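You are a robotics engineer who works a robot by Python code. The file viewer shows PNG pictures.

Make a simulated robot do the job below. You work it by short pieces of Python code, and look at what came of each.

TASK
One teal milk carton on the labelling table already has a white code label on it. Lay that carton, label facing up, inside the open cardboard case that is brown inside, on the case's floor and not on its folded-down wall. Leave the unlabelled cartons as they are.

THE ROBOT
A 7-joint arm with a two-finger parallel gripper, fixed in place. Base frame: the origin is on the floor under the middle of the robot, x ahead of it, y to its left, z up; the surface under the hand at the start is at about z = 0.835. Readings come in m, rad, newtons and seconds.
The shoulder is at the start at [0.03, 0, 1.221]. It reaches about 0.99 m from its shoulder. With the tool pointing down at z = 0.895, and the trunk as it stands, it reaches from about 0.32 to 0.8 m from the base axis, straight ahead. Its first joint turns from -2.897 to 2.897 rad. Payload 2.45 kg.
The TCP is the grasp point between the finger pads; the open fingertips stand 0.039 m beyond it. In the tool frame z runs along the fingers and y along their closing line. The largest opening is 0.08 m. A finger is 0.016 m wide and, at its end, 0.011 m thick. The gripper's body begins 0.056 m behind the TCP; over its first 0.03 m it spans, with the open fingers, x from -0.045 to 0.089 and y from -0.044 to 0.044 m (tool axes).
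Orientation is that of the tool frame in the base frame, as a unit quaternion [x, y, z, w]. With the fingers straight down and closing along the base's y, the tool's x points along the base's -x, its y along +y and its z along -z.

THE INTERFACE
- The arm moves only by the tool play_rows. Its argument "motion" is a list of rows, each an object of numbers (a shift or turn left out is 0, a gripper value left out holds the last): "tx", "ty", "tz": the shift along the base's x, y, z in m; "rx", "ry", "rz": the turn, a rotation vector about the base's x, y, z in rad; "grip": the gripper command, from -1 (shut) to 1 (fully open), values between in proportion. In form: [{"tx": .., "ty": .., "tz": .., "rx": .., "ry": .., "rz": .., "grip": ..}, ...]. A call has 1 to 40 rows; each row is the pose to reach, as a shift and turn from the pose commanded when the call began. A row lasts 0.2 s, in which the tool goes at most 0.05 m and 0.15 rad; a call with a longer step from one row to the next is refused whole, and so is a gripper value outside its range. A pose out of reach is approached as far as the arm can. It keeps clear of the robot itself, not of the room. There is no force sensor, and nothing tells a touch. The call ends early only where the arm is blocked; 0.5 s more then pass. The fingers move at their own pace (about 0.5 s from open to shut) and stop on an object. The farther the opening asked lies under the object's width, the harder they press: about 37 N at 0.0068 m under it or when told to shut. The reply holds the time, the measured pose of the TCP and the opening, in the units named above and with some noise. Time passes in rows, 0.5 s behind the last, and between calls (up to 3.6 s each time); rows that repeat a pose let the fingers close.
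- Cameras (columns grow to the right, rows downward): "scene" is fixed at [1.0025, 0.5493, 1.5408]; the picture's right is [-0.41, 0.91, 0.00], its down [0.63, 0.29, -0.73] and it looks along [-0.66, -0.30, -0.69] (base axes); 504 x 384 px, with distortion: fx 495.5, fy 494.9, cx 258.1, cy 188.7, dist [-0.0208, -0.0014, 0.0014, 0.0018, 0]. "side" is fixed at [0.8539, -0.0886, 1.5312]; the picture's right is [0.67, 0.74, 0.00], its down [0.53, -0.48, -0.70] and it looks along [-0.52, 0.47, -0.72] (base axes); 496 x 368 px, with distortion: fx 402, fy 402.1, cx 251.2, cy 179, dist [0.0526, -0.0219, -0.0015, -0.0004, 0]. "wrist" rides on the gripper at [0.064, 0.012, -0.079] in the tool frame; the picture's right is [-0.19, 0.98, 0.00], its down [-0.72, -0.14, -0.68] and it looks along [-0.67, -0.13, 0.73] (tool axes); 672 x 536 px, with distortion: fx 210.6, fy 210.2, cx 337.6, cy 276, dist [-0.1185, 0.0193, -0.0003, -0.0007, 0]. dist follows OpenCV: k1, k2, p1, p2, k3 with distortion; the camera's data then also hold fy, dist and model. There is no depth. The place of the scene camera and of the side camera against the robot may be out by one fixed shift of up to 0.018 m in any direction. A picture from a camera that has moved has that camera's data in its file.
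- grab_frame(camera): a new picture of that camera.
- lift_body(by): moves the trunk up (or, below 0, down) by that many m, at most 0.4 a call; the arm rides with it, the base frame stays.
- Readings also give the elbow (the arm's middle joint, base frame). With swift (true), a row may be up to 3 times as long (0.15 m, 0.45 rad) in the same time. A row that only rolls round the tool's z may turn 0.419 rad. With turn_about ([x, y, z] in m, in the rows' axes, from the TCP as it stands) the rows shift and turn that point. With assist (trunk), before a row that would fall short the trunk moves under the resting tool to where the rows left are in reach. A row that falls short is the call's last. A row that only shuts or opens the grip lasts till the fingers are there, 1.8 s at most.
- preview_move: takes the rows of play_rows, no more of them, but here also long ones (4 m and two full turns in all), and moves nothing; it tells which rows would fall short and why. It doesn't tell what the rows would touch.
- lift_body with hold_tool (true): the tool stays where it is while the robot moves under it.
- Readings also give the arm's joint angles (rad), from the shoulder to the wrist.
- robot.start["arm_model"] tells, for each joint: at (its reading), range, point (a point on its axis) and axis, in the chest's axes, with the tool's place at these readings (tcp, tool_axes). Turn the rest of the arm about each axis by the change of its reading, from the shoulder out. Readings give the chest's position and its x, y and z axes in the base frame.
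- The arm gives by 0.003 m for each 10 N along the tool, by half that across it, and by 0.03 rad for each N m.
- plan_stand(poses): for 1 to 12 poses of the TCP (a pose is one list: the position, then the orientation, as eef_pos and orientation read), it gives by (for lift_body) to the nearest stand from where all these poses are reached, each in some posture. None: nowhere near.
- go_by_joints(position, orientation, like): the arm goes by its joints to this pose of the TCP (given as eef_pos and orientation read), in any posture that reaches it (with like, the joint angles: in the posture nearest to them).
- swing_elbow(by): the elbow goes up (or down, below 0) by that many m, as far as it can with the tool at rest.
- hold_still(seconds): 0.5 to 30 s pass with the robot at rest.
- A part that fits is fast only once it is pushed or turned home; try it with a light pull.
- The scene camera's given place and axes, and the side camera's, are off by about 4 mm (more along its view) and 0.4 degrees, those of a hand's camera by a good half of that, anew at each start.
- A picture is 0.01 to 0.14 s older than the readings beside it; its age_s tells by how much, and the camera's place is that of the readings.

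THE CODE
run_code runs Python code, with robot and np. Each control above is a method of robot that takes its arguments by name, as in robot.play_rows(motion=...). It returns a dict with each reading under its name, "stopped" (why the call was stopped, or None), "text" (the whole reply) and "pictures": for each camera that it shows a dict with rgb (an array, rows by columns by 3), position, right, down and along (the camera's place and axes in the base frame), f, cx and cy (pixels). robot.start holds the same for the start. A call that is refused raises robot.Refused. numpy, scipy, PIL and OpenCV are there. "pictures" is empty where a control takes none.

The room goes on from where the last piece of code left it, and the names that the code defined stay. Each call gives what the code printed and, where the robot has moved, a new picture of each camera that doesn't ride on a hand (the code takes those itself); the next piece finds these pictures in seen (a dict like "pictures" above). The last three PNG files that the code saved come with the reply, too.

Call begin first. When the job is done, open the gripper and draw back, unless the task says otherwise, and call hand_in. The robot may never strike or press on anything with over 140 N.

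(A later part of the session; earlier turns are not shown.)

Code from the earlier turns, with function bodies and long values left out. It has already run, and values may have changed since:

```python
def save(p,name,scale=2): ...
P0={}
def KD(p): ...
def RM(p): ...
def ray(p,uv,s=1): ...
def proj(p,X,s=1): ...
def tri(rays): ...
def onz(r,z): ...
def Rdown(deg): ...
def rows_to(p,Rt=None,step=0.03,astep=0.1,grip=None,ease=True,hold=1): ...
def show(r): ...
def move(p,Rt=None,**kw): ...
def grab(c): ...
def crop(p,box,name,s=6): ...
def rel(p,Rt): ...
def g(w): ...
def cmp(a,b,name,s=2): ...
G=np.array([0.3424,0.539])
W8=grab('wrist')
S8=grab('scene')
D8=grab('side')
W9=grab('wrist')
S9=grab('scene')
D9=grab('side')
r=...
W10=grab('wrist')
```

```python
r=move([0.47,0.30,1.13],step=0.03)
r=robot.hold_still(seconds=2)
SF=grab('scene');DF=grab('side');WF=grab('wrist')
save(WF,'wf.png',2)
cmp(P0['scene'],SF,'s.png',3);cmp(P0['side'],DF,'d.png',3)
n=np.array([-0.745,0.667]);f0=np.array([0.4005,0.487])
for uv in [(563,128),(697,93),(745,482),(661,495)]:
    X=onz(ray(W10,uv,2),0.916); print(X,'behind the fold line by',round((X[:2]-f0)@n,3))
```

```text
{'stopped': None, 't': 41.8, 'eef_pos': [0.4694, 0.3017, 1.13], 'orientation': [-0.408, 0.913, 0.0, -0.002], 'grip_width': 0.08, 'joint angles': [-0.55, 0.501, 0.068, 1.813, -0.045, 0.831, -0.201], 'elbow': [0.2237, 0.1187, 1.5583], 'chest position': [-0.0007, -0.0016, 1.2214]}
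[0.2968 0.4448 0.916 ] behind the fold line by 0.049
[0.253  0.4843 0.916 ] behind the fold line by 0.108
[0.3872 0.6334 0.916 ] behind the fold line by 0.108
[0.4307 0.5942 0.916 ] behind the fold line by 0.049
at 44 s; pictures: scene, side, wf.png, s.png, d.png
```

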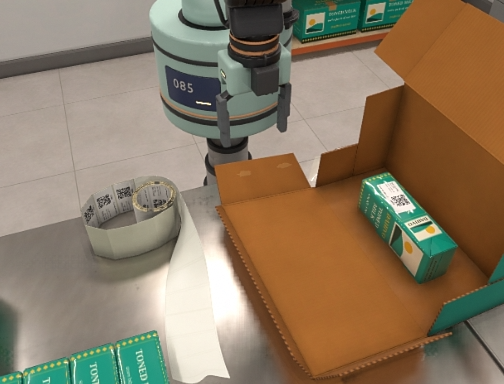

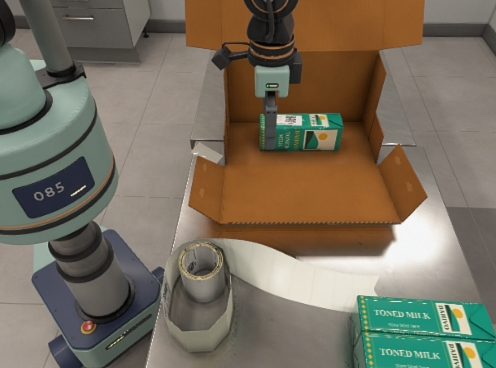

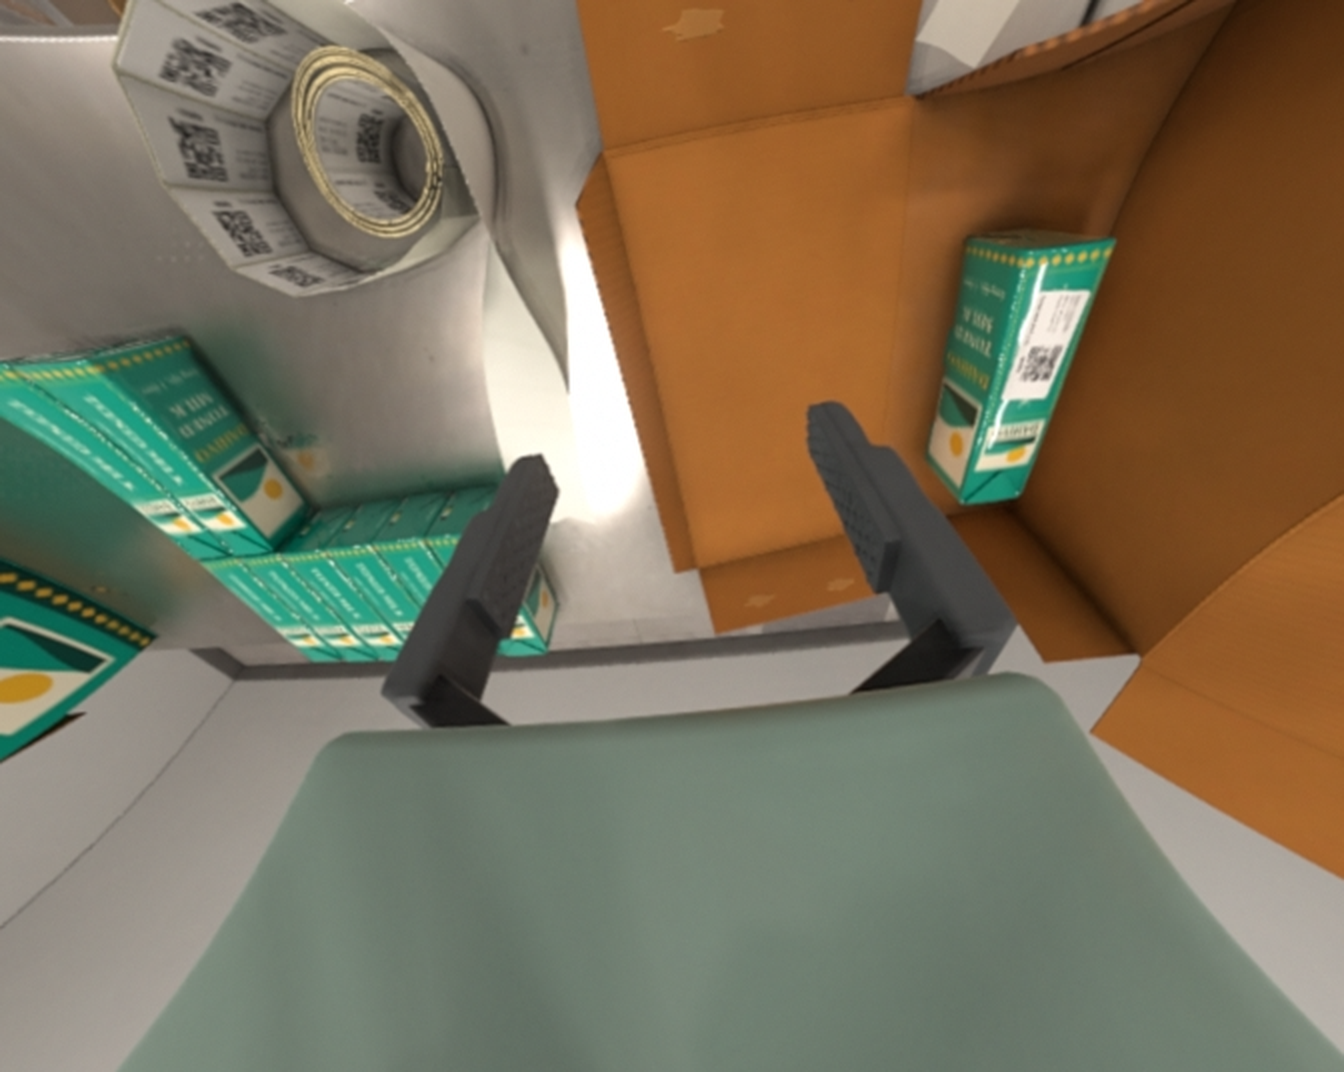

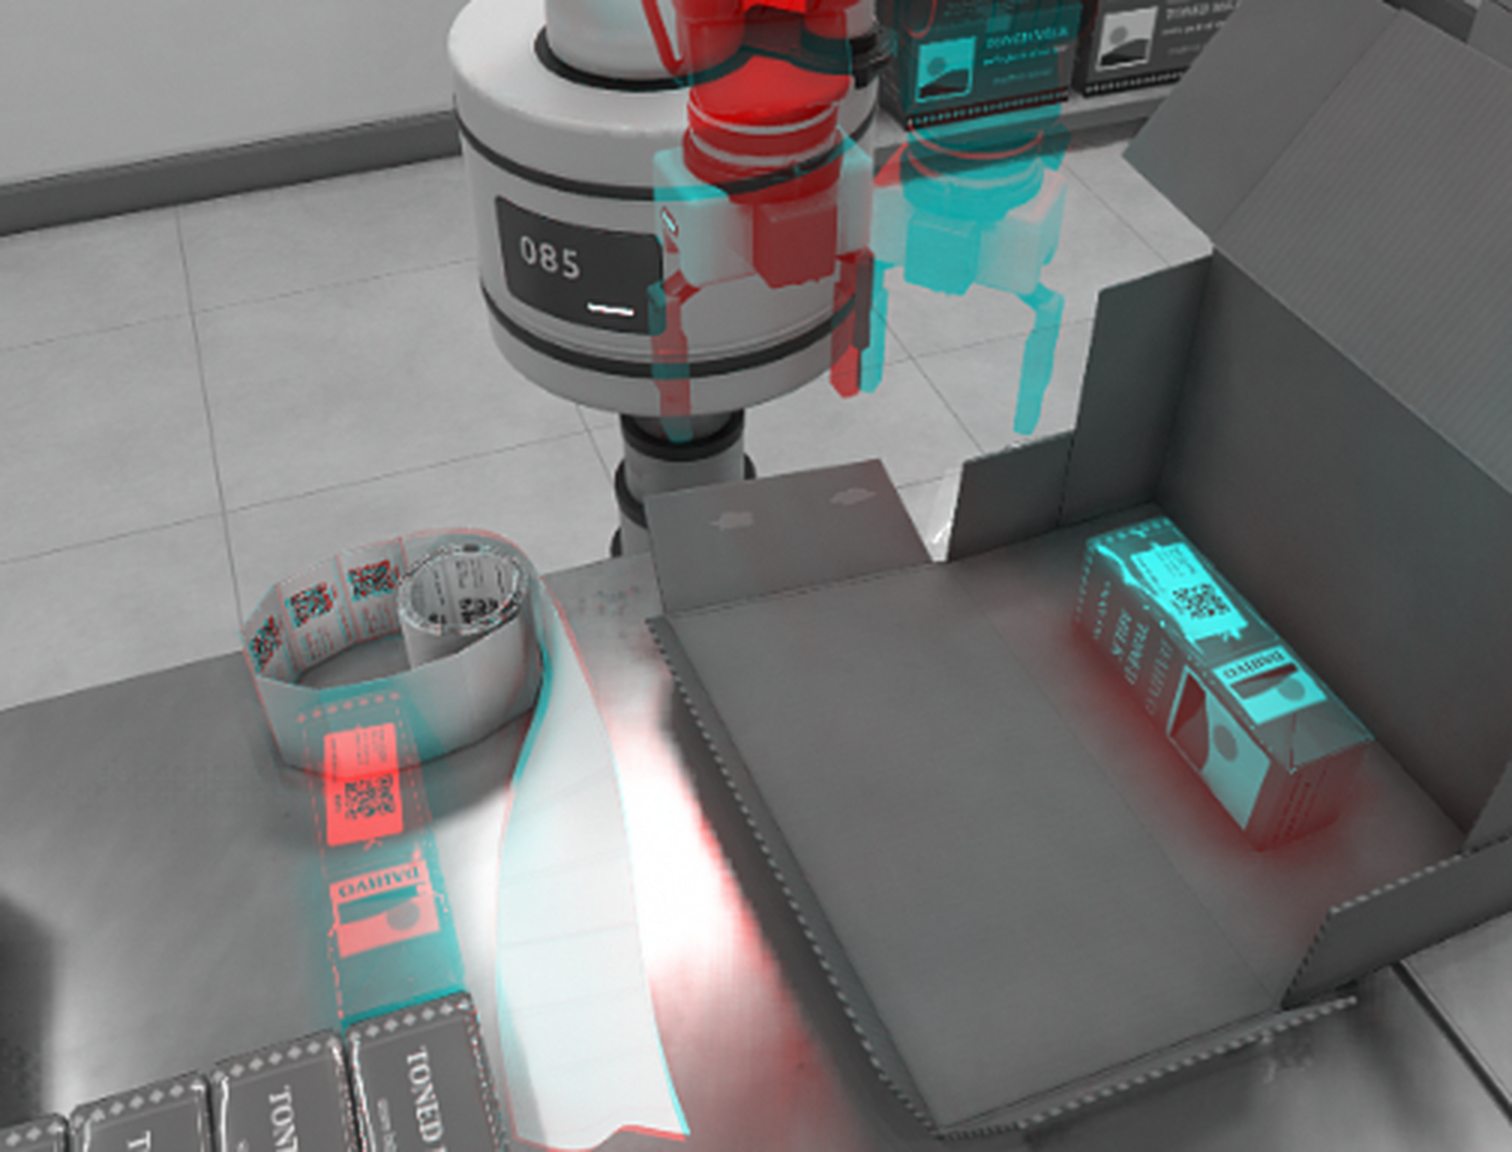

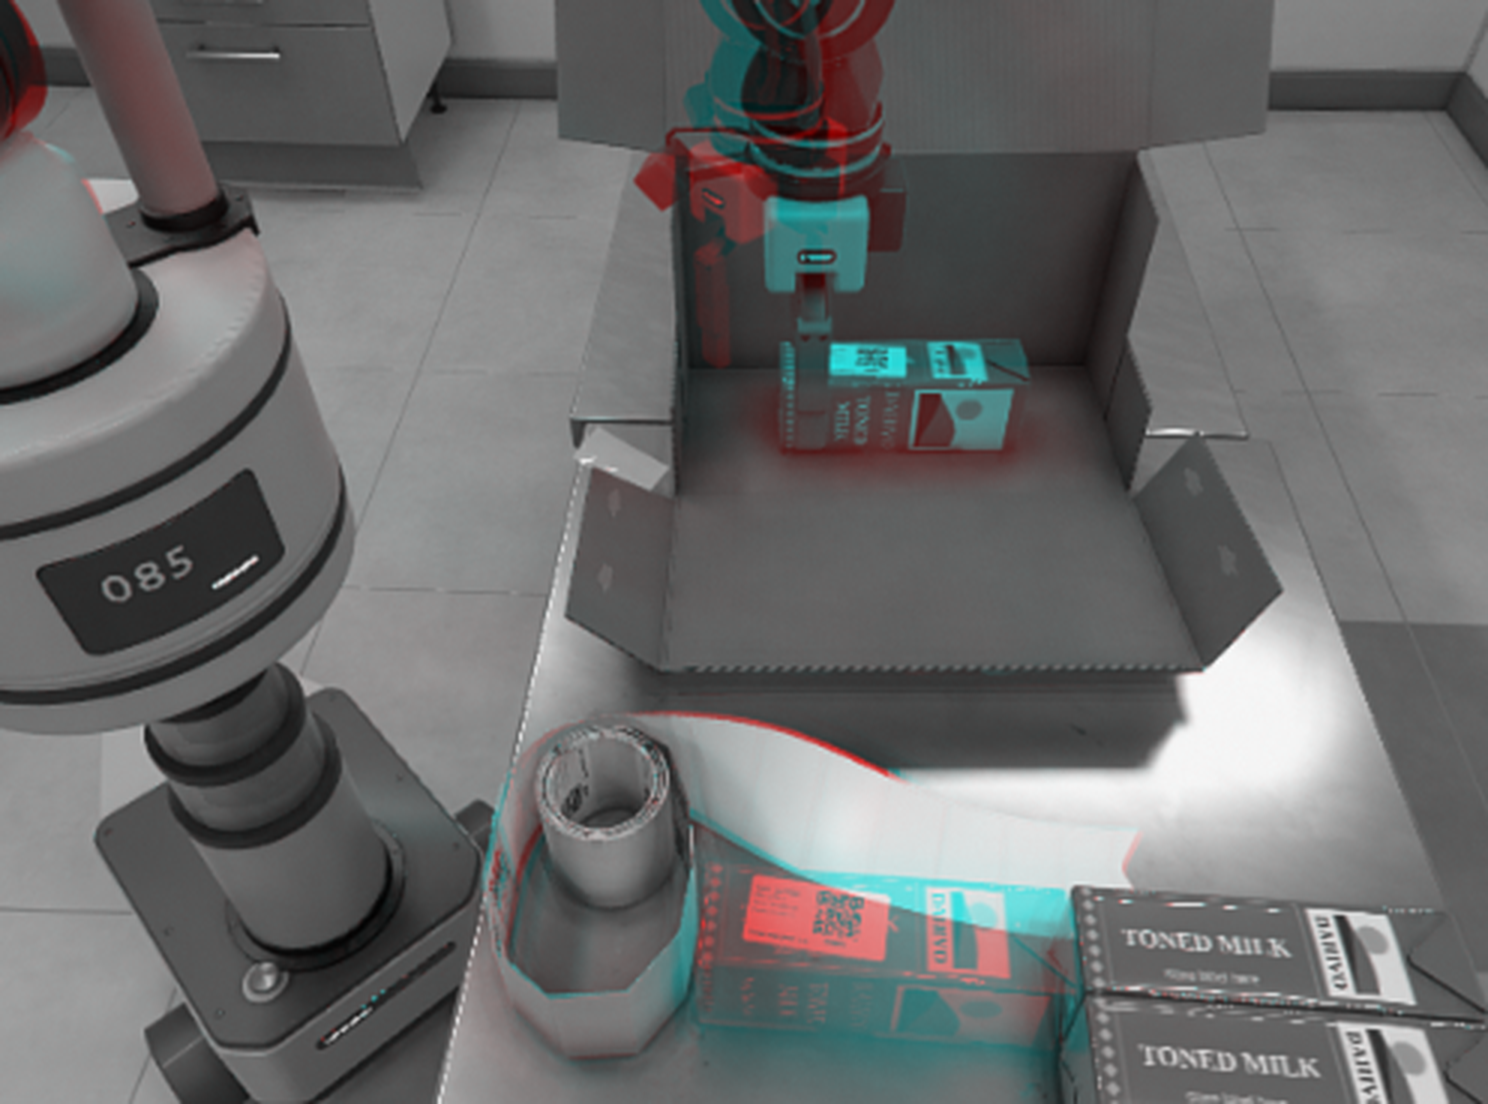

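Request:
hand_in()

```text
Handed in.
```

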